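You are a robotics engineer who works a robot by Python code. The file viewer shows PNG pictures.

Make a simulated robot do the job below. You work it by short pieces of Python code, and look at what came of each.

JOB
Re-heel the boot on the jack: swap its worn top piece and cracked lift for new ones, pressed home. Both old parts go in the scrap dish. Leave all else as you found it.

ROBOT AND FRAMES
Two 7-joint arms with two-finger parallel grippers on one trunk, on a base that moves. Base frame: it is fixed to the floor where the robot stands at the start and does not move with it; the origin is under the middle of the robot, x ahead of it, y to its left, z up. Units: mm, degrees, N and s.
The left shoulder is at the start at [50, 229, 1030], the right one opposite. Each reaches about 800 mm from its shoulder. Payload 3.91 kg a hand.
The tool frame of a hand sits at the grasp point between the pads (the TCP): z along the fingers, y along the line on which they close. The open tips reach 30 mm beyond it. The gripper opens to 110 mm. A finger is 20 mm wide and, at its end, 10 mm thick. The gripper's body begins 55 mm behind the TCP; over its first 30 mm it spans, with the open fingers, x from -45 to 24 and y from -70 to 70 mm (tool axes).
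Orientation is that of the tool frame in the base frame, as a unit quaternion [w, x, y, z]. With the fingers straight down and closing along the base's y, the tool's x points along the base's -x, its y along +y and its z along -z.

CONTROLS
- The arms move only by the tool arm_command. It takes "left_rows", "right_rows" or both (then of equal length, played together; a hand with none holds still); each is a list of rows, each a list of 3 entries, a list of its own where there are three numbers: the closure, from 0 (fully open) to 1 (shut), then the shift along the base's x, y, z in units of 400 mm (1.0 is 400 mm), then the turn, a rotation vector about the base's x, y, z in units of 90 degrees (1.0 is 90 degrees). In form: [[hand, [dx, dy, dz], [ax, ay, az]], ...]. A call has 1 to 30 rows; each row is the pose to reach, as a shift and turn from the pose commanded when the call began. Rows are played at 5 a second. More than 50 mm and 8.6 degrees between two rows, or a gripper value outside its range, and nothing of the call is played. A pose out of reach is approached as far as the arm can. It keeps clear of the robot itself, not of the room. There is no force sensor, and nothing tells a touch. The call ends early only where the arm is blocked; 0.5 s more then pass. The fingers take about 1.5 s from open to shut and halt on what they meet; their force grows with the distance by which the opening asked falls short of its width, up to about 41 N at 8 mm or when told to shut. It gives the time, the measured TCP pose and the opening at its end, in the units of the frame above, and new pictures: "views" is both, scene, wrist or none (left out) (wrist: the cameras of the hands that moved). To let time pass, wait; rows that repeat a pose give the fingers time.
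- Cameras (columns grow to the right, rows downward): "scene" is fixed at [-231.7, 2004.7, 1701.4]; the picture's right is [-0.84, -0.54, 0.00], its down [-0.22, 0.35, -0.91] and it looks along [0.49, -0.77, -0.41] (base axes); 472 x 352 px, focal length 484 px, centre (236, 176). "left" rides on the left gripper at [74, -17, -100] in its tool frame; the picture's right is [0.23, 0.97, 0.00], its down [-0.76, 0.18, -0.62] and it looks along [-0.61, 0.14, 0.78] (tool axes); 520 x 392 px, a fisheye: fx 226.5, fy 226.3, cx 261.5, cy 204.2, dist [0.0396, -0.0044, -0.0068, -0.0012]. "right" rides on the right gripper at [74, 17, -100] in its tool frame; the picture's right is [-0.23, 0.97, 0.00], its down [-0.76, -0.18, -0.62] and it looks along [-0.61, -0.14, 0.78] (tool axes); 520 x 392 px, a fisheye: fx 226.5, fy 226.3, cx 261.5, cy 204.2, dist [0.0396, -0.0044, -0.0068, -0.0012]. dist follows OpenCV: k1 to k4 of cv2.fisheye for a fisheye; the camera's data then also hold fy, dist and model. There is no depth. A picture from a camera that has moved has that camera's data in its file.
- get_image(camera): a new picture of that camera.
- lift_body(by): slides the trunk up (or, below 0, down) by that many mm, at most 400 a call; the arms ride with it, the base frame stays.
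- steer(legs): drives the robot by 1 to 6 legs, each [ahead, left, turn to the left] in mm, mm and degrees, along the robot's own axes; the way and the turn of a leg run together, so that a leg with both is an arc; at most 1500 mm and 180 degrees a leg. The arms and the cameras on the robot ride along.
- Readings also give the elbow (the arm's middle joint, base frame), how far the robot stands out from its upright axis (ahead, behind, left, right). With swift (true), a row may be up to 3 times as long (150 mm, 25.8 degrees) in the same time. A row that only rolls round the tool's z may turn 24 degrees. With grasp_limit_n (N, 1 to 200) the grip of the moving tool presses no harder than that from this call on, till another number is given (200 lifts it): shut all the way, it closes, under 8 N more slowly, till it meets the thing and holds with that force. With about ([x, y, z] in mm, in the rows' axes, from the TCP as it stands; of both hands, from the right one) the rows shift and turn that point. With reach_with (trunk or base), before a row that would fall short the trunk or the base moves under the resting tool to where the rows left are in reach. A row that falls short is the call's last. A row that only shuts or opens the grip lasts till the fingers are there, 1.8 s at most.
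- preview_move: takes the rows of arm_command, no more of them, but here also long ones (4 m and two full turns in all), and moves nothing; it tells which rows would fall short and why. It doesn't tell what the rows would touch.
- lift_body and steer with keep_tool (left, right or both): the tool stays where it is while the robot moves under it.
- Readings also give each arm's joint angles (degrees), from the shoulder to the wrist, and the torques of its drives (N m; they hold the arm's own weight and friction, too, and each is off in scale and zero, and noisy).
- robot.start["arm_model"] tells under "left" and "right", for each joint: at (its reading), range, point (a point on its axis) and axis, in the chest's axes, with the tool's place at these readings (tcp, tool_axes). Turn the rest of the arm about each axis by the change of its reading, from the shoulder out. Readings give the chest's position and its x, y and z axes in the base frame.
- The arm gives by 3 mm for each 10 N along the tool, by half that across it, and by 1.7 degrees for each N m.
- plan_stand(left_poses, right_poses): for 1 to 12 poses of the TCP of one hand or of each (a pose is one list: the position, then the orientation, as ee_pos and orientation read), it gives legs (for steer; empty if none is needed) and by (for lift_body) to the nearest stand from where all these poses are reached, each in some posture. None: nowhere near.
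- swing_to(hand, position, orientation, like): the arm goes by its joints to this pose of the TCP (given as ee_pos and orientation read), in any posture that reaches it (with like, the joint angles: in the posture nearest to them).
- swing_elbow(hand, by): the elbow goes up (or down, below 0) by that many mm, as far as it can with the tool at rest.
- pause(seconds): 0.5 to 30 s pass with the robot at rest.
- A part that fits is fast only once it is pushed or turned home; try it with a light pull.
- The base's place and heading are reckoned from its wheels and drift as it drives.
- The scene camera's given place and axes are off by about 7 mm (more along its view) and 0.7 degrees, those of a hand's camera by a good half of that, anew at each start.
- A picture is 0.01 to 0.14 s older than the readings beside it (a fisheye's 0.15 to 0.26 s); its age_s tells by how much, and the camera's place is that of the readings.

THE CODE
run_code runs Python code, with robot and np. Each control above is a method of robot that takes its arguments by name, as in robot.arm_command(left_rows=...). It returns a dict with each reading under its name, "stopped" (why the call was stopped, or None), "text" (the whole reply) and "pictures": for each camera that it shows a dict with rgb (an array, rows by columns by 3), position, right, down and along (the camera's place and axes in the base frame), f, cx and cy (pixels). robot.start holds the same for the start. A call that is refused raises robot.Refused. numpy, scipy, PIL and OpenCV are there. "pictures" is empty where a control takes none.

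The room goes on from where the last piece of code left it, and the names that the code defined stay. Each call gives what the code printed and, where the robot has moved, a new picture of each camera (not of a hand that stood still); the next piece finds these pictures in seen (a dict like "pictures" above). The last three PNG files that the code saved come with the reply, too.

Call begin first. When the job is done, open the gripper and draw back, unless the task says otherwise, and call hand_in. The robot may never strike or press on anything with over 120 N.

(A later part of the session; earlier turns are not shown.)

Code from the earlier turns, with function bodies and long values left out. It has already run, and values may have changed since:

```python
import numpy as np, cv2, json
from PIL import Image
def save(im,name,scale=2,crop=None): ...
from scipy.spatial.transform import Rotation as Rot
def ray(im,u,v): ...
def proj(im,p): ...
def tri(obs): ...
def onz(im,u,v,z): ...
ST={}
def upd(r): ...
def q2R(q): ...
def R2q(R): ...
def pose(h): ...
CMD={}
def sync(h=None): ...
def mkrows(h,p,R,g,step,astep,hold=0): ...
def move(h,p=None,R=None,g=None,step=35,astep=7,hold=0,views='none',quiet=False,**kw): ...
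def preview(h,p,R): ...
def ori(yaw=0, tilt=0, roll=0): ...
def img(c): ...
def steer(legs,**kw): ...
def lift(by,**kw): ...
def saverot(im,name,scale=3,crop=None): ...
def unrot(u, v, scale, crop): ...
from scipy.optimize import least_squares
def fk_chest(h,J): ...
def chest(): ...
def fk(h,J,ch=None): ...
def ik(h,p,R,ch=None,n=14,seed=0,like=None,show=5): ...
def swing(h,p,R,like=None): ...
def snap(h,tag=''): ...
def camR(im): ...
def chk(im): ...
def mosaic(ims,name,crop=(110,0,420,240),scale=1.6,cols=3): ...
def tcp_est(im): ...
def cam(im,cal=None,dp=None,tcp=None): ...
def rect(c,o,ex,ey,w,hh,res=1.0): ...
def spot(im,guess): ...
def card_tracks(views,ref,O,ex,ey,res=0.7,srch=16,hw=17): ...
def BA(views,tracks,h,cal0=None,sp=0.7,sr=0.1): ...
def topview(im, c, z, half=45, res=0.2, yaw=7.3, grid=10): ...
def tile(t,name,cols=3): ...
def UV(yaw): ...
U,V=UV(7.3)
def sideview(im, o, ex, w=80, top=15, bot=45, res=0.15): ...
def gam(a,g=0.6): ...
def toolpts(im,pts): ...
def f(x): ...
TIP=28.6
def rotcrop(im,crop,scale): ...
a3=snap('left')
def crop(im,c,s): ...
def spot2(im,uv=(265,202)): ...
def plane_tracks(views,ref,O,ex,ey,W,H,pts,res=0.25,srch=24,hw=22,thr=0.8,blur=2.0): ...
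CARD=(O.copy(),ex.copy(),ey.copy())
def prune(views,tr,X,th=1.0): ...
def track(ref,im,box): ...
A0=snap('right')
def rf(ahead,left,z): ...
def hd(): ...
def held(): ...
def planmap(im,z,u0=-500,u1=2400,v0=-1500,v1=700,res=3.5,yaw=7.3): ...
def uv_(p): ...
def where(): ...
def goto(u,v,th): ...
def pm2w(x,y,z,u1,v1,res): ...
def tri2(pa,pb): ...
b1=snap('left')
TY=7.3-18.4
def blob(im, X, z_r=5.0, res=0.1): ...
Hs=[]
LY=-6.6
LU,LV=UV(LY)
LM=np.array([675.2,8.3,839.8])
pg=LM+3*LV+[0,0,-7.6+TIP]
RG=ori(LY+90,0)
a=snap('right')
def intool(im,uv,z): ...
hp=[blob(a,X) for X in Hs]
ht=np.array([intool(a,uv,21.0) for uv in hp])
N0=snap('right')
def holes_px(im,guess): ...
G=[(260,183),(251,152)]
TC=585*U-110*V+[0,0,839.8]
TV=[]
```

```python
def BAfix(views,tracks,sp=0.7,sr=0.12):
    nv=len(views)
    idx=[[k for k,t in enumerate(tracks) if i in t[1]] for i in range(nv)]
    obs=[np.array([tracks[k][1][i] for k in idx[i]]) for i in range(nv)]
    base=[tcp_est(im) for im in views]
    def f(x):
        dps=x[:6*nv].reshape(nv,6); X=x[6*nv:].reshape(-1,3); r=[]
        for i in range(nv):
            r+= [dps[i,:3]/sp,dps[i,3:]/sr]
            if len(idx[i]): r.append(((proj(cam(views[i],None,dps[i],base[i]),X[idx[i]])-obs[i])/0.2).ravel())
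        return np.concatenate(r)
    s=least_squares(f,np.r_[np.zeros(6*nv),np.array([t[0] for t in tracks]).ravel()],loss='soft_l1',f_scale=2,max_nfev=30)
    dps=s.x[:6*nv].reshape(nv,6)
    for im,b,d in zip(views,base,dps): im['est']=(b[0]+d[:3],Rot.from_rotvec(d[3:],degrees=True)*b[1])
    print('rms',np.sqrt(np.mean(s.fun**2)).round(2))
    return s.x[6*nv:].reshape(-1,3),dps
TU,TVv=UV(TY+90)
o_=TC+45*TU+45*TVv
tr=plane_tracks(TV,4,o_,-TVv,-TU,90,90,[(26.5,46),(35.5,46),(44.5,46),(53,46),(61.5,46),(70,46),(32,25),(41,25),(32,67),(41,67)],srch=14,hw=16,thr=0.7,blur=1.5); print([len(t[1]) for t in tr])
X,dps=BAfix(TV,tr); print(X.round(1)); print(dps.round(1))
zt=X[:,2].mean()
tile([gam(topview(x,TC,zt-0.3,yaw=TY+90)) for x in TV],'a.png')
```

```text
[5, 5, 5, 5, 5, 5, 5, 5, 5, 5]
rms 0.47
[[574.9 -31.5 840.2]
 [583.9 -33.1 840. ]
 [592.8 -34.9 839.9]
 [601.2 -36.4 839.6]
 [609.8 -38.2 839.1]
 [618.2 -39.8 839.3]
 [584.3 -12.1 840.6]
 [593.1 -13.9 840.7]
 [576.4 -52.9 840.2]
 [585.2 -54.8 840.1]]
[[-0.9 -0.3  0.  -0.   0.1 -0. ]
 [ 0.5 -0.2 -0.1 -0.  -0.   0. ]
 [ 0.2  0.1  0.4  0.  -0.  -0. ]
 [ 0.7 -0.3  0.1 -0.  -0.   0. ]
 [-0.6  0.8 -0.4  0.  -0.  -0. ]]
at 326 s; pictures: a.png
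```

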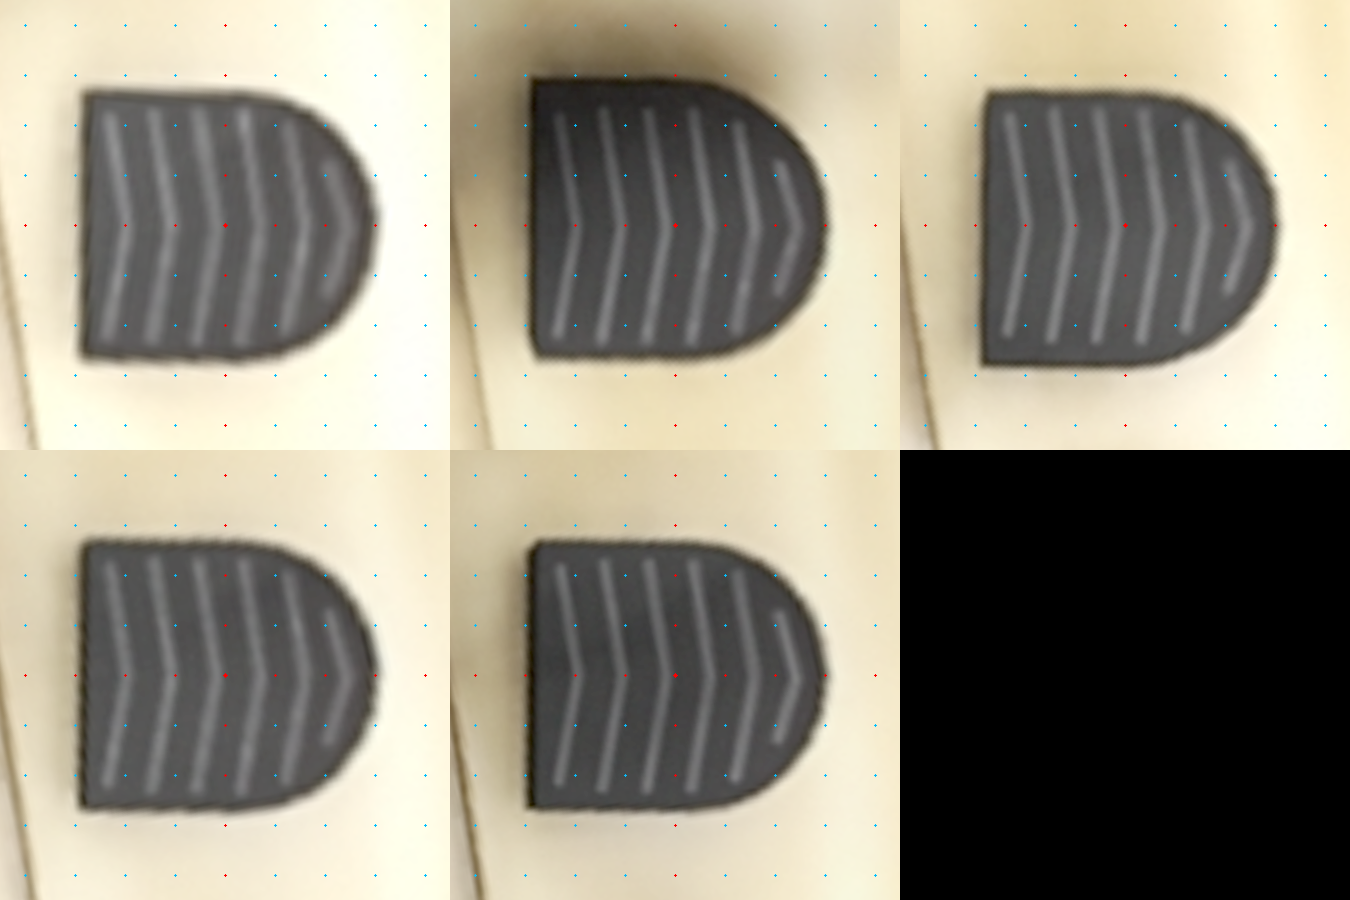

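```python
TM=np.array([TC[0],TC[1],839.7])-1.4*TVv-0.2*TU
pg=TM+4.5*TVv+[0,0,-7.8+TIP]; RG=ori(TY-0.3,0)
move('left',pg+[-0.5,-0.5,20],RG,g=1-72/110,step=15,hold=4)
move('left',pg+[-0.5,-0.5,1.2],RG,step=5,hold=3); print(ST['left_joint torques'])
a=snap('left'); print(tcp_est(a)[0]-pg, fk('left',a['J'])[0]-pg)
def toolview(im,z,half=45,res=0.2):
    # picture: left = tool +x (camera side), up = tool +y
    c=cam(im,tcp=(np.zeros(3),Rot.identity()))
    a,_=rect(c,np.array([half,half,z]),np.array([-1.,0,0]),np.array([0,-1.,0]),2*half,2*half,res); a=a.copy()
    for k in np.arange(-40,41,10):
        for l in np.arange(-40,41,10):
            cv2.circle(a,(int(round((half+k)/res)),int(round((half+l)/res))),1,(255,0,0) if k==0 or l==0 else (0,160,255),-1)
    return a
tile([gam(toolview(a,20.8)),gam(toolview(a3,21.3)),gam(toolview(N0,20.6))],'a.png')
```

```text
left at [592.  -35.  878.7] err [ 1.3 -0.1 -1.8] rot err [0.1 0.1 0. ] w 72.0 J [82.8, 14.4, -93.9, 95.2, 82.6, -85.0, 63.9] t 327.0
left at [590.8 -35.7 860.9] err [ 0.1 -0.8 -0.8] rot err [0.1 0.1 0. ] w 72.0 J [80.9, 14.0, -95.1, 94.2, 80.7, -83.5, 63.8] t 328.5
[9.47, -0.53, 5.77, 1.25, 0.06, 0.1, 0.05]
[ 0.46940477 -1.23146806  0.50628334] [ 0.94636426 -0.05692091 -1.35783047]
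at 329 s; pictures: scene, left, a.png
```

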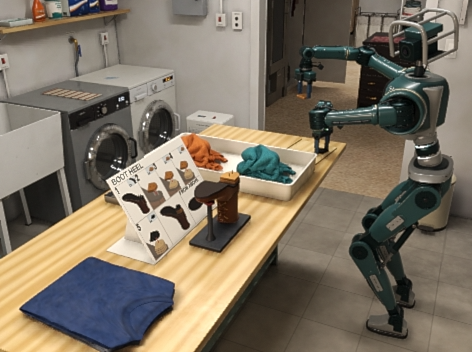

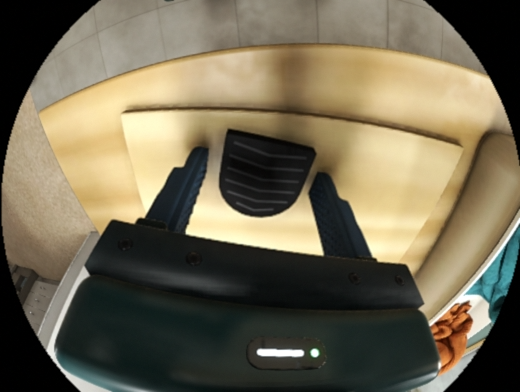

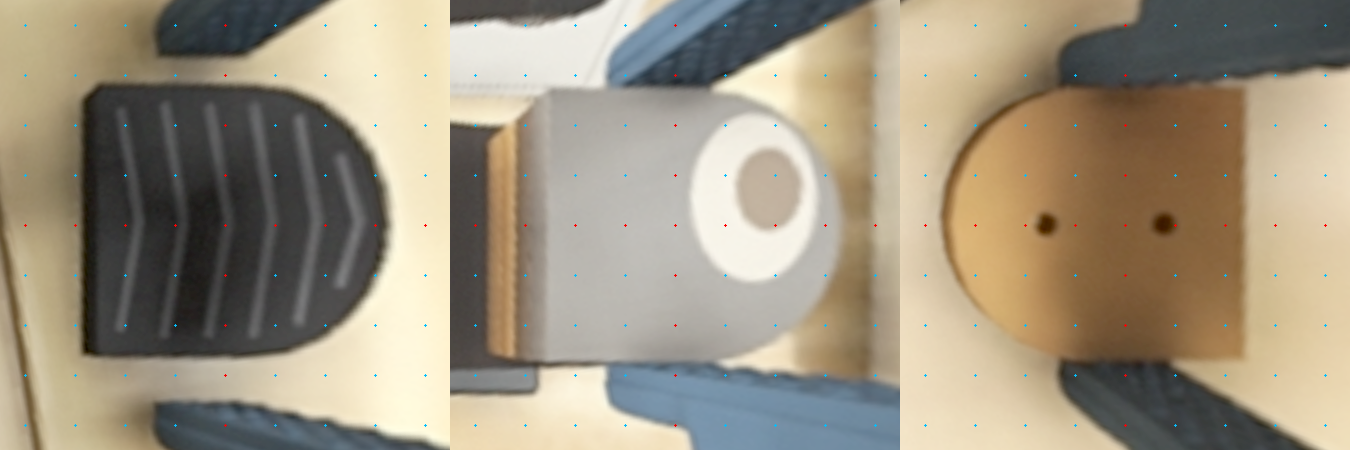

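```python
move('left',CMD['left'][0]+RG.apply([0,0.8,0]),hold=1)
move('left',g=1,hold=6,grasp_limit_n=25); T0=snap('left'); BOXL=(232,145,300,200)
for dz in (4,8,30,60):
    move('left',CMD['left'][0]+[0,0,dz],step=2+dz/4,hold=2); t_=snap('left'); print(track(T0,t_,BOXL))
    if ST['left_width']<50: break
tile([gam(toolview(T0,20.8)),gam(toolview(t_,20.8))],'a.png',2)
```

```text
left at [592.7 -35.4 859.3] err [ 1.9 -1.3 -2.4] rot err [0.1 0.1 0. ] w 72.0 J [80.9, 14.0, -95.1, 94.1, 80.7, -83.5, 63.7] t 329.0
left at [592.9 -35.2 859.3] err [ 2.1 -1.1 -2.4] rot err [0.1 0.1 0. ] w 55.2 J [80.9, 14.0, -95.1, 94.1, 80.7, -83.5, 63.6] t 331.4
left at [590.7 -33.3 864.7] err [-0.1  0.8 -1. ] rot err [0.1 0.1 0. ] w 55.2 J [81.3, 14.4, -94.7, 94.8, 81.1, -83.9, 63.8] t 332.3
(0.0, 0.0, 1.0)
left at [591.2 -34.4 871. ] err [ 0.4 -0.3 -2.7] rot err [0.1 0.1 0. ] w 55.2 J [81.9, 14.4, -94.1, 94.9, 81.7, -84.7, 63.8] t 333.2
(0.0, 0.0, 0.99)
left at [592.4 -35.5 902.7] err [ 1.6 -1.4 -1. ] rot err [0.1 0.1 0. ] w 55.2 J [85.4, 14.6, -92.5, 95.8, 85.3, -86.8, 64.1] t 334.5
(0.0, 0.0, 0.99)
left at [593.  -34.4 962.2] err [ 2.2 -0.3 -1.5] rot err [0.1 0.1 0. ] w 55.2 J [90.3, 14.8, -87.5, 96.5, 90.7, -92.5, 64.4] t 335.8
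(0.0, 0.0, 0.98)
at 336 s; pictures: scene, left, a.png
```

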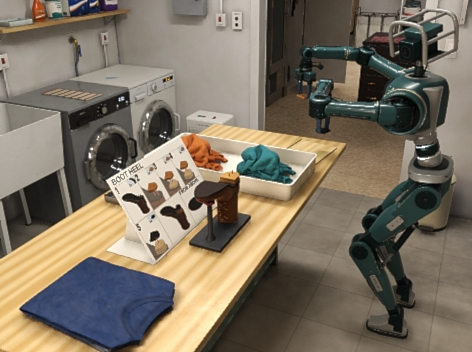

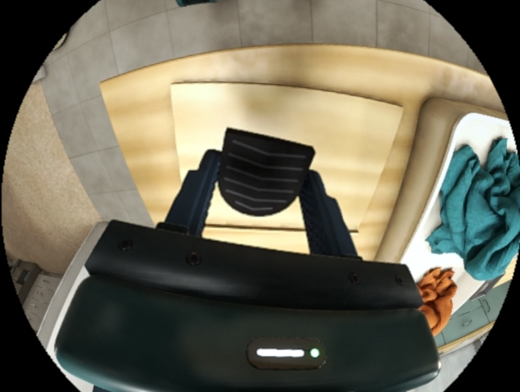

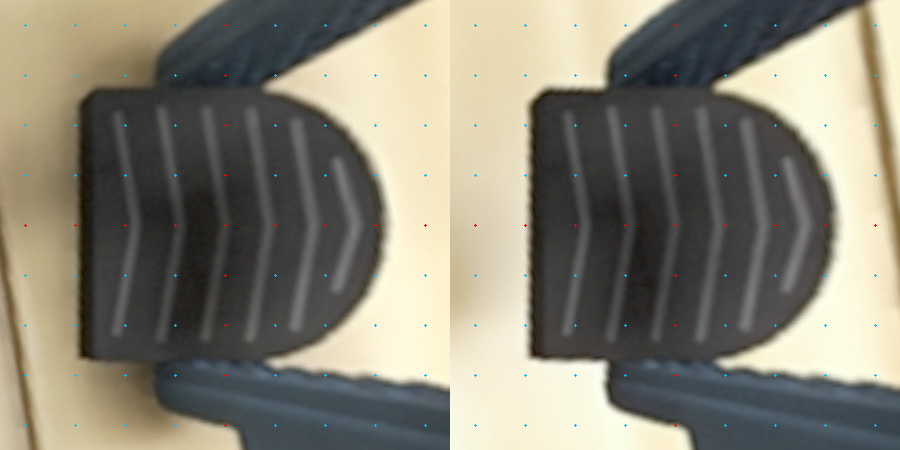

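```python
move('left',rf(460,60,1060),ori(hd()-15,5),step=25,astep=6)
move('left',rf(480,150,1090),ori(hd()-20,10),step=25,astep=6)
move('right',rf(480,-150,1090),ori(hd()+20,10),step=25,astep=6,hold=1)
lift(95)
goto(165,660,-0.8)
a=snap('right'); b=snap('left'); print(holes_px(a,G).tolist(),track(T0,b,BOXL))
tile([planmap(a,1008,550,850,500,900,0.6),planmap(b,1008,550,850,500,900,0.6)],'a.png',2)
```

```text
left at [ 631.4   38.1 1058.8] err [ 2.2  2.2 -1.2] rot err [ 0.3 -0.2 -0. ] w 55.2 J [98.4, 24.3, -81.4, 94.7, 94.3, -98.6, 56.2] t 337.6
left at [ 642.4  128.4 1089.5] err [ 2.9  0.8 -0.5] rot err [ 0.2 -0.1 -0. ] w 55.2 J [101.0, 38.4, -79.2, 97.8, 94.4, -98.7, 40.5] t 338.9
right at [ 671.9 -171.9 1086.8] err [ 0.5 -1.2 -3.2] rot err [-0.1  0.1 -0.3] w 55.0 J [119.8, 37.9, -104.5, 98.2, 107.4, -83.3, 38.1] t 340.7
chest [177.2, -72.2, 1231.9] [-454.0, 49.0]
goto (165, 660, -0.8) -> (171, 666, -0.9) w 55.2 55.0 t 349.4
[[258.98, 183.66], [250.14, 152.5]] (0.0, 0.0, 0.64)
at 349 s; pictures: scene, right, left, a.png
```

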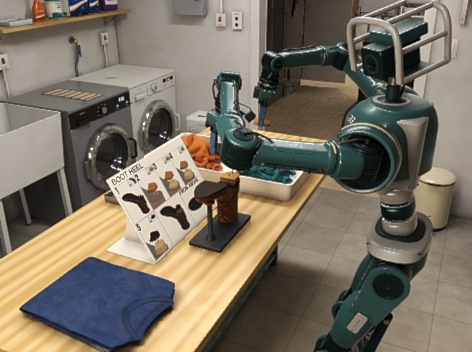

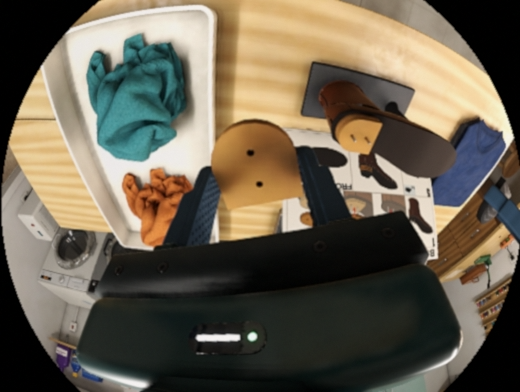

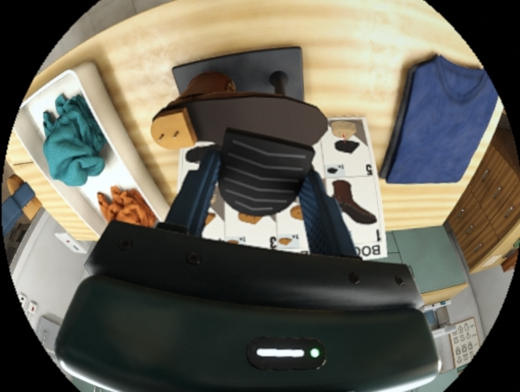

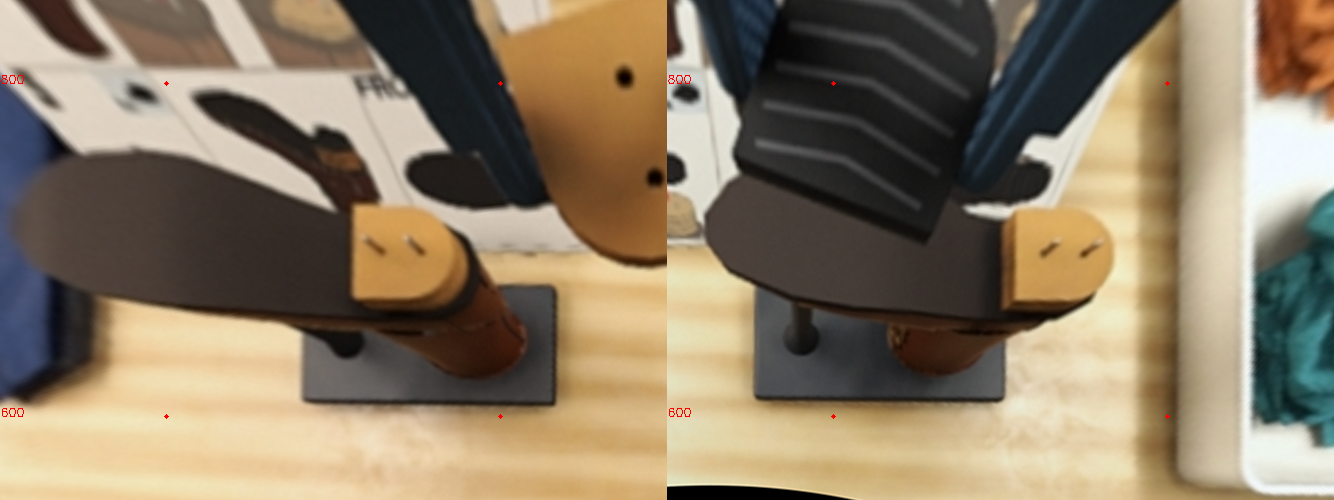

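```python
HM=698*U+659.5*V+[0,0,1008.4]; HY=7.0
move('left',rf(470,230,1180),ori(hd()-20,20),step=25,astep=6)
HV=[]
for off,R in [((25,10,130),ori(15,10)),((10,0,95),ori(15,30)),((20,25,110),ori(55,15)),((0,10,100),ori(97,30)),((0,45,170),ori(97,0)),((0,50,100),ori(97,0))]:
    move('right',HM+off[0]*U+off[1]*V+[0,0,off[2]],R,step=25,astep=6,hold=3); HV.append(snap('right'))
tile([gam(topview(x,HM,1008.4,yaw=HY),.9) for x in HV],'a.png')
mosaic(HV,'b.png')
```

```text
left at [ 524.9  963.9 1178.2] err [-1.1  0.7 -1.8] rot err [ 0.2  0.1 -0. ] w 55.2 J [97.2, 57.8, -75.2, 111.0, 89.8, -91.6, 34.1] t 350.6
right at [ 631.1  757.2 1137.6] err [-1.   1.3 -0.8] rot err [-0.  -0.1  0.1] w 55.0 J [110.4, 3.3, -106.2, 64.3, 107.3, -79.4, 48.9] t 352.9
right at [ 620.8  743.4 1103.6] err [ 2.3 -0.7  0.2] rot err [-0.2  0.   0. ] w 55.0 J [115.0, 11.3, -114.8, 91.3, 85.1, -60.1, 74.0] t 354.3
right at [ 625.7  769.6 1118. ] err [ 0.5 -0.6 -0.4] rot err [-0.  -0.1  0.1] w 55.0 J [106.4, 8.0, -102.8, 70.1, 106.1, -71.2, 10.8] t 356.6
right at [ 608.4  751.6 1109.4] err [ 1.1 -1.2  1. ] rot err [ 0.3  0.3 -0.1] w 55.0 J [95.7, 19.8, -91.8, 75.7, 113.8, -67.2, -38.8] t 358.9
right at [ 604.7  785.4 1178.9] err [ 1.9 -2.1  0.5] rot err [-0. -0. -0.] w 55.0 J [109.2, -5.4, -97.5, 49.5, 110.5, -95.5, -36.5] t 360.9
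right at [ 602.6  791.1 1107.6] err [ 0.4 -1.3 -0.8] rot err [-0. -0. -0.] w 55.0 J [103.4, -4.4, -100.9, 54.7, 107.8, -88.2, -33.6] t 362.1
at 362 s; pictures: scene, right, left, a.png, b.png
```

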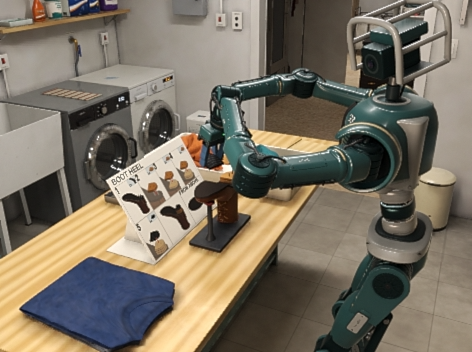

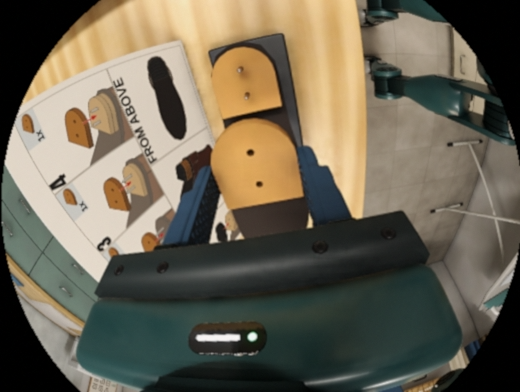

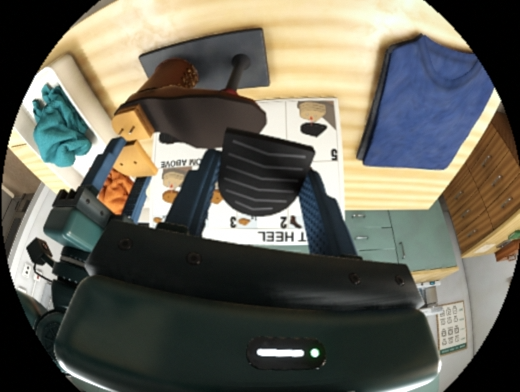

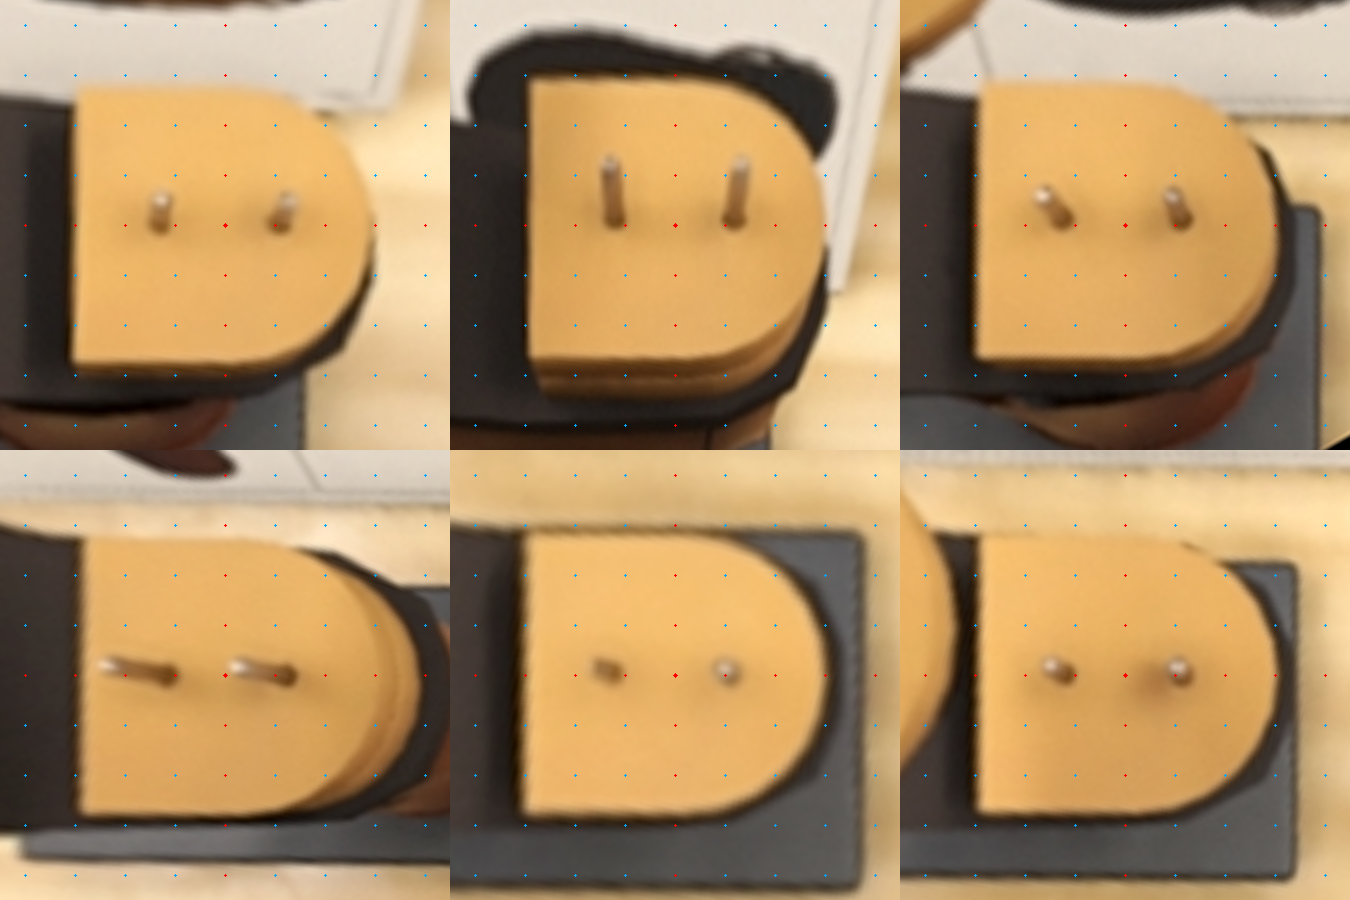

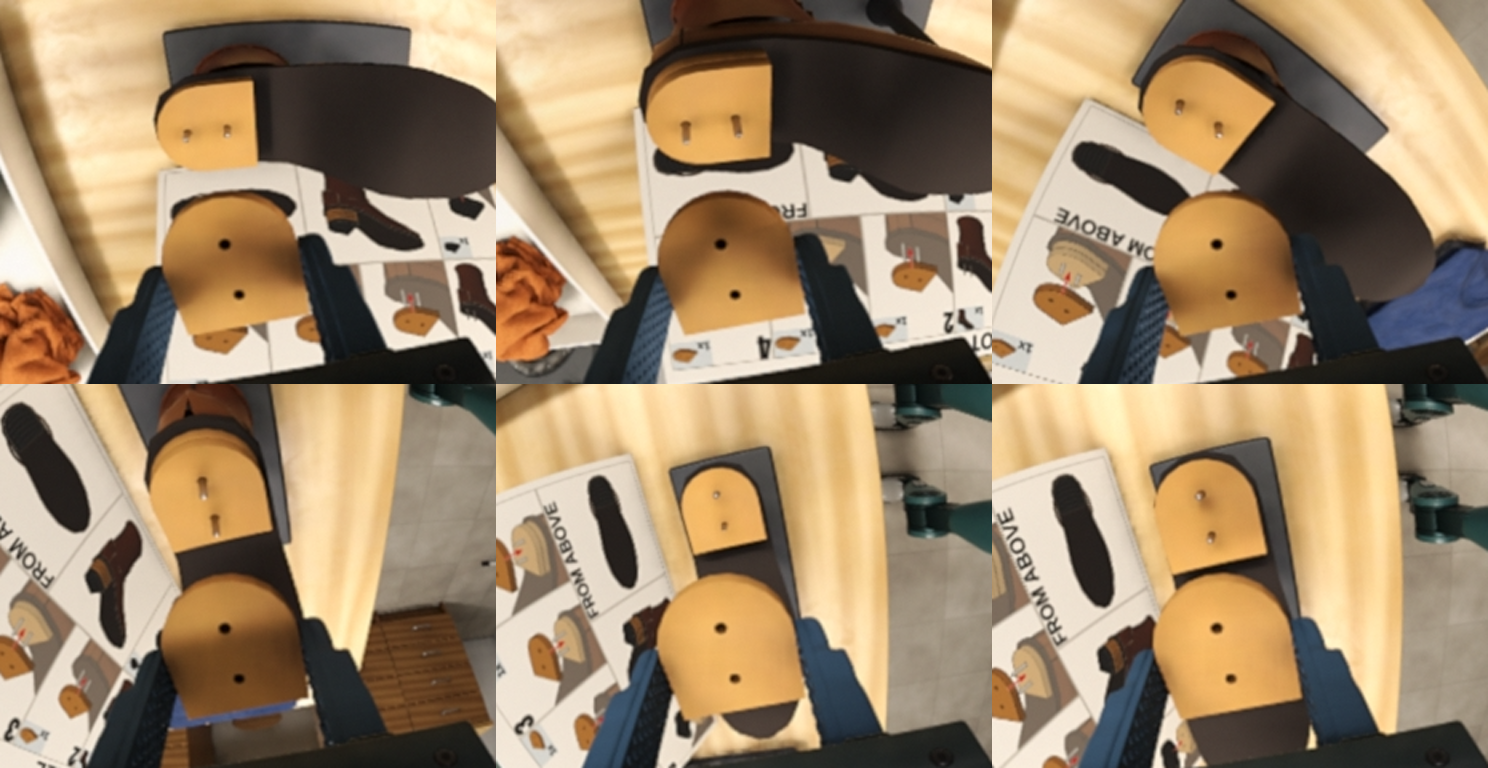

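```python
def tv2px(im,c,z,x,y,yaw,half=45,res=0.2):
    U_,V_=UV(yaw); X=np.array([c[0],c[1],z])+(half-y*res)*U_+(half-x*res)*V_
    return proj(cam(im),X)
picks=dict(b1=[(160,225),(165,219),(162,219),(167,225),(162,221),(164,222)],b2=[(280,225),(284,219),(281,219),(286,225),(278,221),(282,223)],
 t1=[(162,197),(160,161),(144,193),(105,214),(152,215),(151,214)],t2=[(287,199),(292,162),(273,192),(235,215),(275,218),(278,215)],
 c1=[(73,363),(80,358),(77,358),(80,364),(73,363),(78,362)])
ptr=[]
for k,l in picks.items():
    t={i:tv2px(HV[i],HM,1008.4,*l[i],HY) for i in range(6)}
    p,e=tri([(cam(HV[i]),*t[i]) for i in t]); print(k,p,e); ptr.append((p,t))
O,ex,ey=CARD; O=O+7*U+1*V
for it in range(2):
    tr=card_tracks(HV,5,O,ex,ey,srch=16)
    tr=[t for t in tr if len(t[1])>=4]
    X,dps=BAfix(HV,tr+ptr); tr_=prune(HV,tr+ptr,X,0.8); X,dps=BAfix(HV,tr_)
    n=np.cross(ex,ey); d=(X[:-5]-O)@n; print(len(tr_),np.median(d),d.std()); O=O+n*np.median(d)
print(X[-5:].round(2)); print(dps.round(2))
```

```text
b1 [ 607.7  755.3 1008.2] [0.8, 0.7, 0.6, 0.8, 0.3, 0.2]
b2 [ 610.5  731.7 1008.3] [0.6, 0.7, 0.6, 0.9, 0.7, 0.2]
t1 [ 607.9  755.1 1022.9] [0.7, 0.5, 0.6, 0.7, 0.0, 0.3]
t2 [ 610.5  731.7 1023. ] [1.0, 0.6, 1.0, 0.7, 0.4, 0.3]
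c1 [ 577.8  768.9 1008.5] [0.8, 0.9, 0.7, 0.7, 0.8, 0.3]
rms 1.48
rms 0.43
41 0.7322300397924535 0.7797753522379705
rms 1.51
rms 0.41
40 -0.056964369220005105 0.7693891157269662
[[ 607.71  755.3  1008.01]
 [ 610.57  731.69 1008.01]
 [ 607.9   755.23 1022.69]
 [ 610.58  731.69 1022.81]
 [ 577.85  768.91 1008.37]]
[[ 0.41 -0.69 -0.47  0.05 -0.06  0.03]
 [-0.6   0.5  -0.17 -0.06  0.02 -0.03]
 [-0.67 -0.12 -0.09  0.01  0.04  0.08]
 [ 0.44  0.45  0.17  0.01 -0.06 -0.02]
 [ 0.27 -0.26 -0.09 -0.04  0.07 -0.03]
 [ 0.08  0.1   0.7  -0.01 -0.02 -0.01]]
at 362 s; pictures: none, as the robot has not moved
```

```python
PIN=np.array([[607.8,755.27,1008.1],[610.58,731.69,1008.1]]); PM=PIN.mean(0); HY=6.75; HU,HVv=UV(HY)
MAPX=X[:-5].copy(); MAPT=[t[1] for t in tr_[:-5]]; MAPV=HV; MAPP=(O.copy(),ex.copy(),ey.copy())
def patch(c,Xc,half,res=0.7):
    O_,ex_,ey_=MAPP
    a,_=rect(c,Xc-half*res*ex_-half*res*ey_,ex_,ey_,(2*half+.5)*res,(2*half+.5)*res,res)
    return cv2.GaussianBlur(cv2.cvtColor(a,cv2.COLOR_RGB2GRAY),(0,0),1.0)
def localize(im,sp=0.8,sr=0.12,shift=np.zeros(3),refs=(5,4),srch=16,verbose=True):
    base=tcp_est(im); base=(base[0]+shift,base[1]); dp=np.zeros(6); hw=17; res=.7; O_,ex_,ey_=MAPP
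    for it in range(2):
        c=cam(im,None,dp,base); Xs=[];uvs=[]
        for Xc,t in zip(MAPX,MAPT):
            rr=[r for r in refs if r in t]
            if not rr: continue
            cr_=cam(MAPV[rr[0]]); T=patch(cr_,Xc,hw); m=cv2.matchTemplate(patch(c,Xc,hw+srch),T,cv2.TM_CCOEFF_NORMED)
            _,mx,_,(a,b)=cv2.minMaxLoc(m)
            if mx<0.93 or a in(0,2*srch) or b in(0,2*srch): continue
            da=.5*(m[b,a-1]-m[b,a+1])/(m[b,a-1]-2*m[b,a]+m[b,a+1]); db=.5*(m[b-1,a]-m[b+1,a])/(m[b-1,a]-2*m[b,a]+m[b+1,a])
            Xs.append(Xc); uvs.append(proj(c,Xc+(a-srch+da)*res*ex_+(b-srch+db)*res*ey_))
        Xs=np.array(Xs); uvs=np.array(uvs)
        s=least_squares(lambda d:np.r_[d[:3]/sp,d[3:]/sr,((proj(cam(im,None,d,base),Xs)-uvs)/0.2).ravel()],dp,loss='soft_l1',f_scale=1.5); dp=s.x
    sd=np.sqrt(np.diag(np.linalg.inv(s.jac.T@s.jac)))
    im['est']=(base[0]+dp[:3],Rot.from_rotvec(dp[3:],degrees=True)*base[1])
    if verbose: print('  loc n',len(Xs),'dp',dp.round(2),'sd',sd.round(2),'med',np.median(np.abs(s.fun[6:])*.2).round(2))
    return im['est']
p,R=localize(A0,sp=8,sr=0.4,shift=np.array([6.5,1,0]))
print('pins in tool (old lift seated):',R.inv().apply(PIN+[0,0,9.3]-p).round(2))
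for nm,im in (('old',b1),('new',HV[5])):
    hp=holes_px(im,G)
    for z in (21,22,23):
        ht=np.array([intool(im,uv,z) for uv in hp]); print(nm,hp.tolist(),ht.round(2).tolist(),np.linalg.norm(ht[0]-ht[1]).round(2))
```

```text
loc n 23 dp [ 0.99 -0.79  0.72  0.08  0.14 -0.35] sd [0.3  0.56 0.39 0.11 0.13 0.14] med 0.04
pins in tool (old lift seated): [[-7.82 -0.05 22.25]
 [15.93 -0.09 22.23]]
old [[259.96, 178.34], [245.3, 157.73]] [[-0.23, -0.41, 21.0], [12.22, -12.38, 21.0]] 17.27
old [[259.96, 178.34], [245.3, 157.73]] [[-0.85, -0.27, 22.0], [11.7, -12.34, 22.0]] 17.41
old [[259.96, 178.34], [245.3, 157.73]] [[-1.47, -0.13, 23.0], [11.18, -12.29, 23.0]] 17.55
new [[258.77, 183.6], [249.98, 152.02]] [[-7.76, 0.09, 21.0], [15.97, 0.21, 21.0]] 23.73
new [[258.77, 183.6], [249.98, 152.02]] [[-8.4, -0.06, 22.0], [15.52, 0.05, 22.0]] 23.92
new [[258.77, 183.6], [249.98, 152.02]] [[-9.04, -0.22, 23.0], [15.07, -0.11, 23.0]] 24.11
at 362 s; pictures: none, as the robot has not moved
```

```python
HOLE=np.array([[-8.1,0.0,30.9],[15.75,0.1,30.9]]); RI=ori(HY+90,0)
def target(zbottom,HOLE=HOLE,R=None):
    R=R or RI; return np.array([PM[0],PM[1],zbottom])-R.apply(HOLE.mean(0))
def holeerr(im,HOLE):
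    p,R=im['est']; w=p+R.apply(HOLE); e=w-PIN
    print('  hole-pin (u,v,z):',np.c_[e@HU,e@HVv,e[:,2]].round(2).tolist(),'tilt',(R*RI.inv()).as_rotvec(degrees=True).round(2)); return e.mean(0)
move('right',target(1040),RI,step=15,hold=2)
pOL=PM-128*HU+45*HVv+[0,0,72]; ROL=ori(HY-13,78)
ik('left',pOL,ROL,like=[90,15,-100,122,17,-83,100])
move('left',pOL+[0,90,50],ori(-15,55),step=25,astep=5)
move('left',pOL,ROL,step=20,astep=5,hold=2)
move('right',target(1028),RI,step=5,hold=3)
a=snap('right'); localize(a); e=holeerr(a,HOLE)
o=snap('left'); Image.fromarray(gam(rotcrop(o,(180,30,340,150),6),.7)).save('a.png')
```

```text
right at [ 608.3  746.5 1069.4] err [-0.5 -0.8 -1.5] rot err [-0.  -0.   0.2] w 55.0 J [101.6, 4.0, -104.3, 64.6, 106.3, -83.1, -33.1] t 363.5
  J [  85.   28. -116.  140.   -9. -100.  107.] err 0.0 margin 4.0 elbow [ 376. 1071. 1201.]
left at [ 483.2  870.8 1133.9] err [6.4 7.7 3.8] rot err [ 0.6  2.6 -0.2] w 55.2 J [81.3, 62.1, -78.3, 143.8, 44.2, -70.7, 66.4] t 365.5
left at [ 485.9  868.6 1132.8] err [ 9.1 95.5 52.7] rot err [ 4.3 24.7 -8.3] w 55.2 J [80.9, 61.6, -78.5, 143.8, 42.6, -71.1, 67.5] t 365.9
right at [ 608.2  745.6 1058.5] err [-0.6 -1.7 -0.4] rot err [-0.  -0.   0.2] w 55.0 J [99.7, 3.9, -105.0, 64.8, 105.0, -81.4, -32.7] t 367.1
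  loc n 25 dp [ 0.83  0.35 -0.11  0.1   0.05  0.05] sd [0.26 0.33 0.27 0.07 0.09 0.08] med 0.04
  hole-pin (u,v,z): [[0.26, -0.23, 19.56], [0.29, -0.34, 19.52]] tilt [0.11 0.09 0.28]
at 367 s; pictures: scene, right, left, a.png
```

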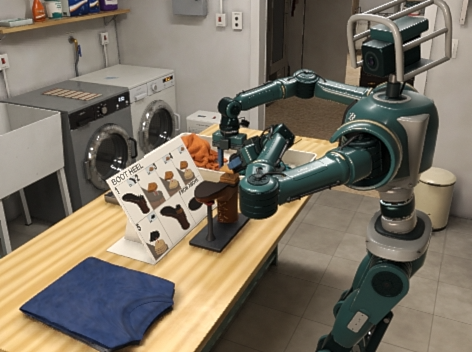

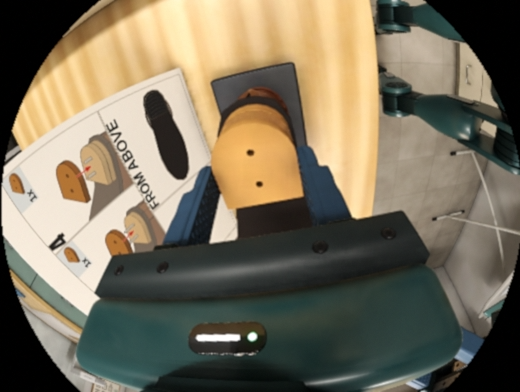

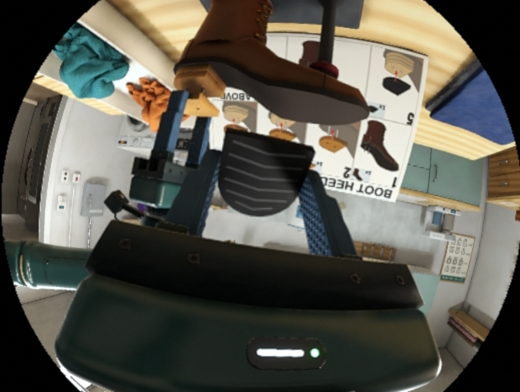

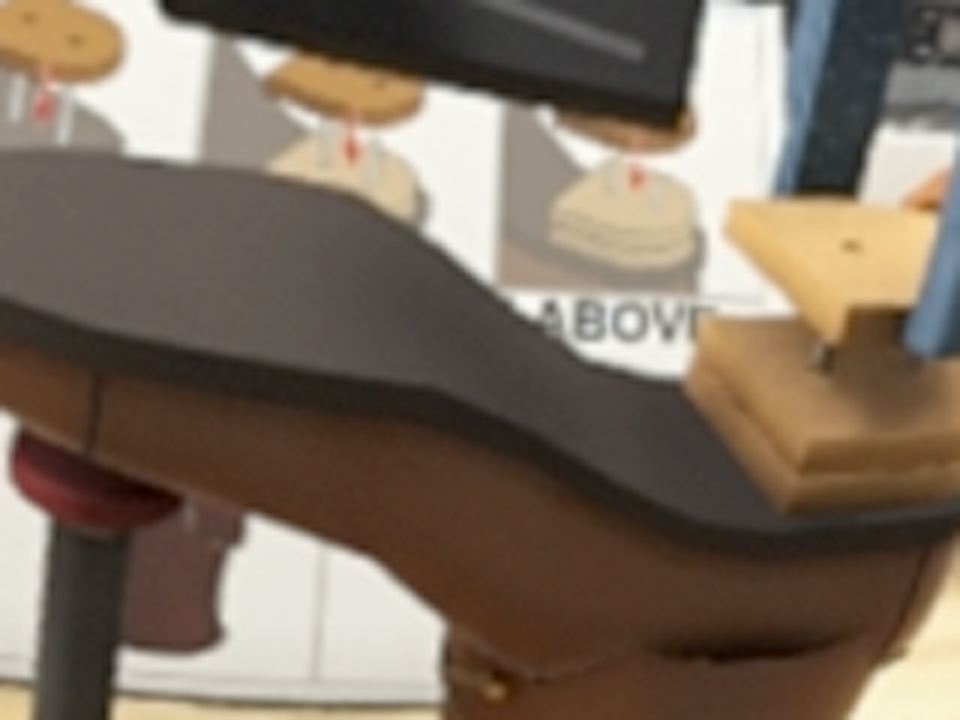

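```python
sync('left')
_move=move
def move(h,p=None,R=None,**kw):
    r=_move(h,p,R,**kw)
    if np.linalg.norm(pose(h)[0]-CMD[h][0])>kw.get('tol',25): print('FELL SHORT',r['text'][-300:]); sync(h)
    return r
for du,dv,dz,yw,tl in [(-112,45,75,-12,64),(-112,55,75,-20,66),(-112,65,78,-28,70)]:
    p=PM+du*HU+dv*HVv+[0,0,dz]; R=ori(HY+yw,tl); c=p+R.apply([74,-17,-100])-PM
    print((du,dv,dz,yw,tl),'cam',round(c@HU),round(c@HVv),round(c[2]),'pix',toolpts(o,[R.inv().apply(PM+[0,0,10]-p)]).round()); ik('left',p,R,like=[90,25,-100,130,17,-83,100])
```

```text
(-112, 45, 75, -12, 64) cam -235 54 52 pix [[243. 112.]]
  J [  87.   31. -106.  138.   12.  -93.  102.] err 0.0 margin 6.0 elbow [ 370. 1082. 1223.]
(-112, 55, 75, -20, 66) cam -232 81 48 pix [[250. 110.]]
  J [  88.   39. -109.  141.    6.  -81.   98.] err 0.0 margin 3.0 elbow [ 344. 1118. 1225.]
(-112, 65, 78, -28, 70) cam -225 106 43 pix [[260. 101.]]
  J [  87.   48. -111.  142.   -3.  -67.   95.] err 0.0 margin 2.0 elbow [ 309. 1151. 1222.]
at 367 s; pictures: none, as the robot has not moved
```

```python
pOL=PM-112*HU+25*HVv+[0,0,76]; ROL=ori(HY-3,63)
ik('left',pOL,ROL,like=[90,25,-100,130,17,-83,100]); preview('left',pOL,ROL)
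move('left',pOL+[0,45,30],ori(HY-8,56),step=20,astep=5)
move('left',pOL,ROL,step=15,astep=5,hold=2)
o=snap('left'); Image.fromarray(gam(rotcrop(o,(195,50,325,145),8),.7)).save('a.png')
a=snap('right'); localize(a); e=holeerr(a,HOLE); print(holes_px(a,G).tolist(),track(T0,o,BOXL))
```

```text
J [  86.   21. -103.  132.   18. -105.  107.] err 0.0 margin 10.0 elbow [ 396. 1033. 1215.]
every row is in reach
left at [ 493.6  799.5 1114. ] err [-1.4 -0.6 -0.1] rot err [ 0.3 -0.1 -0.4] w 55.2 J [77.7, 35.1, -83.8, 138.7, 25.9, -98.4, 86.9] t 368.4
left at [ 493.4  753.3 1083.4] err [-1.6 -1.8 -0.7] rot err [ 0.4  0.  -0.3] w 55.2 J [73.6, 21.5, -93.3, 132.1, 9.7, -108.0, 95.1] t 369.7
  loc n 25 dp [ 1.01  0.08 -0.09  0.12  0.05  0.03] sd [0.26 0.32 0.27 0.07 0.09 0.08] med 0.03
  hole-pin (u,v,z): [[0.59, -0.44, 19.68], [0.61, -0.54, 19.62]] tilt [0.13 0.09 0.26]
[[258.86, 183.65], [249.9, 152.21]] (-0.75, 0.0, 0.42)
at 370 s; pictures: scene, left, a.png
```

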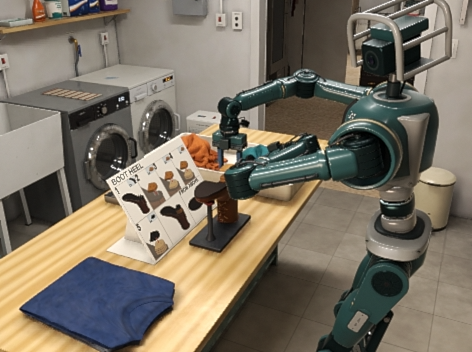

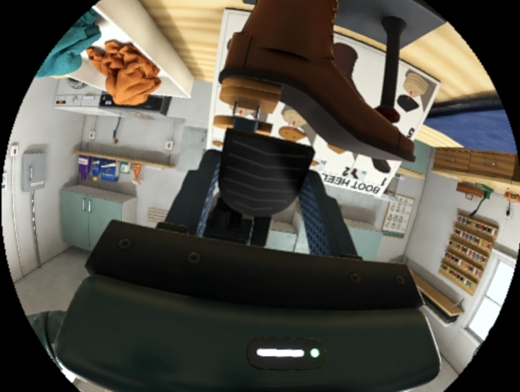

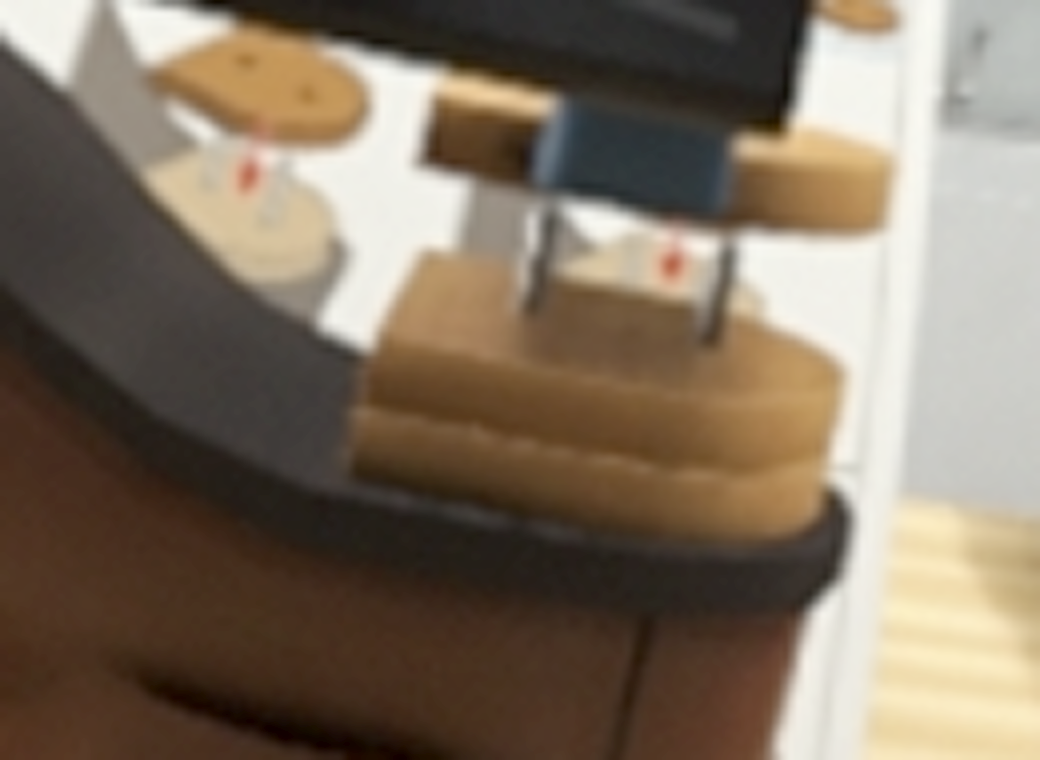

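```python
S0=sideview(o,PM-27.5*HU+[0,0,10],-HVv,top=25,bot=35)
move('right',CMD['right'][0]-0.6*HU+0.5*HVv+[0,0,-2],step=1,hold=3)
a=snap('right'); localize(a); e=holeerr(a,HOLE); print(ST['right_joint torques'])
o=snap('left'); S1=sideview(o,PM-27.5*HU+[0,0,10],-HVv,top=25,bot=35)
tile([gam(S0,.7),gam(S1,.7)],'a.png',2)
```

```text
right at [ 609.2  747.1 1055.6] err [ 1.1 -0.6 -1.3] rot err [ 0.  -0.   0.2] w 55.0 J [99.3, 3.8, -105.1, 64.7, 104.8, -81.1, -32.7] t 370.9
  loc n 25 dp [ 0.19 -0.12  0.7   0.15  0.05  0.02] sd [0.25 0.33 0.28 0.07 0.09 0.08] med 0.04
  hole-pin (u,v,z): [[0.23, 0.55, 17.87], [0.25, 0.44, 17.81]] tilt [0.14 0.05 0.26]
[19.69, 0.72, 7.25, -1.18, 0.0, -0.03, -0.02]
at 371 s; pictures: scene, a.png
```

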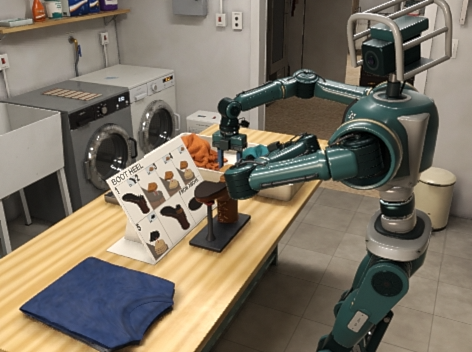

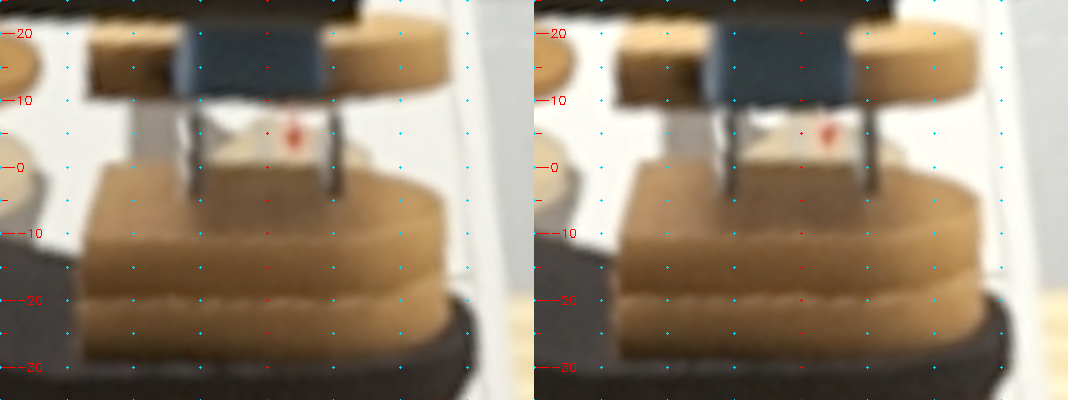

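```python
SS=[]
for k in range(6):
    move('right',CMD['right'][0]+[0,0,-2.0]+(-0.3*HVv if k==0 else 0),step=1,hold=3,quiet=True)
    a=snap('right'); localize(a,verbose=False); e=holeerr(a,HOLE); lag=a['est'][0][2]-CMD['right'][0][2]
    print('lag',round(lag,2),ST['right_joint torques'],ST['right_width'],holes_px(a,G).tolist())
    SS.append(gam(sideview(snap('left'),PM-27.5*HU+[0,0,10],-HVv,top=25,bot=35,res=0.16),.7))
    if lag>2.5: break
tile(SS,'a.png',3)
```

```text
hole-pin (u,v,z): [[0.27, 0.4, 16.39], [0.29, 0.3, 16.33]] tilt [0.14 0.04 0.26]
lag 0.47 [19.71, 0.24, 7.33, -1.11, -0.04, -0.02, -0.01] 55.0 [[258.84, 183.65], [249.91, 152.2]]
  hole-pin (u,v,z): [[0.27, 0.36, 14.0], [0.31, 0.25, 13.92]] tilt [0.18 0.03 0.31]
lag 0.07 [19.82, 0.81, 7.44, -1.09, -0.03, 0.0, -0.02] 55.0 [[258.84, 183.64], [249.91, 152.2]]
  hole-pin (u,v,z): [[0.31, 0.27, 13.06], [0.35, 0.16, 12.99]] tilt [0.14 0.07 0.32]
lag 1.13 [19.97, 0.8, 7.52, -0.95, -0.04, 0.02, -0.06] 55.0 [[258.84, 183.65], [249.91, 152.2]]
  hole-pin (u,v,z): [[-0.36, 0.5, 10.81], [-0.36, 0.39, 10.77]] tilt [0.1  0.04 0.21]
lag 0.9 [19.91, 0.96, 7.35, -0.92, -0.02, -0.04, 0.01] 55.0 [[258.85, 183.65], [249.94, 152.11]]
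  hole-pin (u,v,z): [[0.65, 0.71, 9.23], [0.64, 0.61, 9.21]] tilt [0.02 0.09 0.19]
lag 1.32 [20.17, 0.26, 7.9, -1.11, 0.0, 0.13, -0.01] 55.0 [[258.91, 183.62], [249.94, 152.07]]
  hole-pin (u,v,z): [[0.05, 0.39, 6.7], [0.05, 0.28, 6.66]] tilt [0.09 0.04 0.23]
lag 0.78 [19.97, 0.08, 7.36, -1.09, -0.02, -0.04, -0.03] 55.0 [[259.0, 184.2], [249.95, 152.77]]
at 378 s; pictures: scene, right, a.png
```

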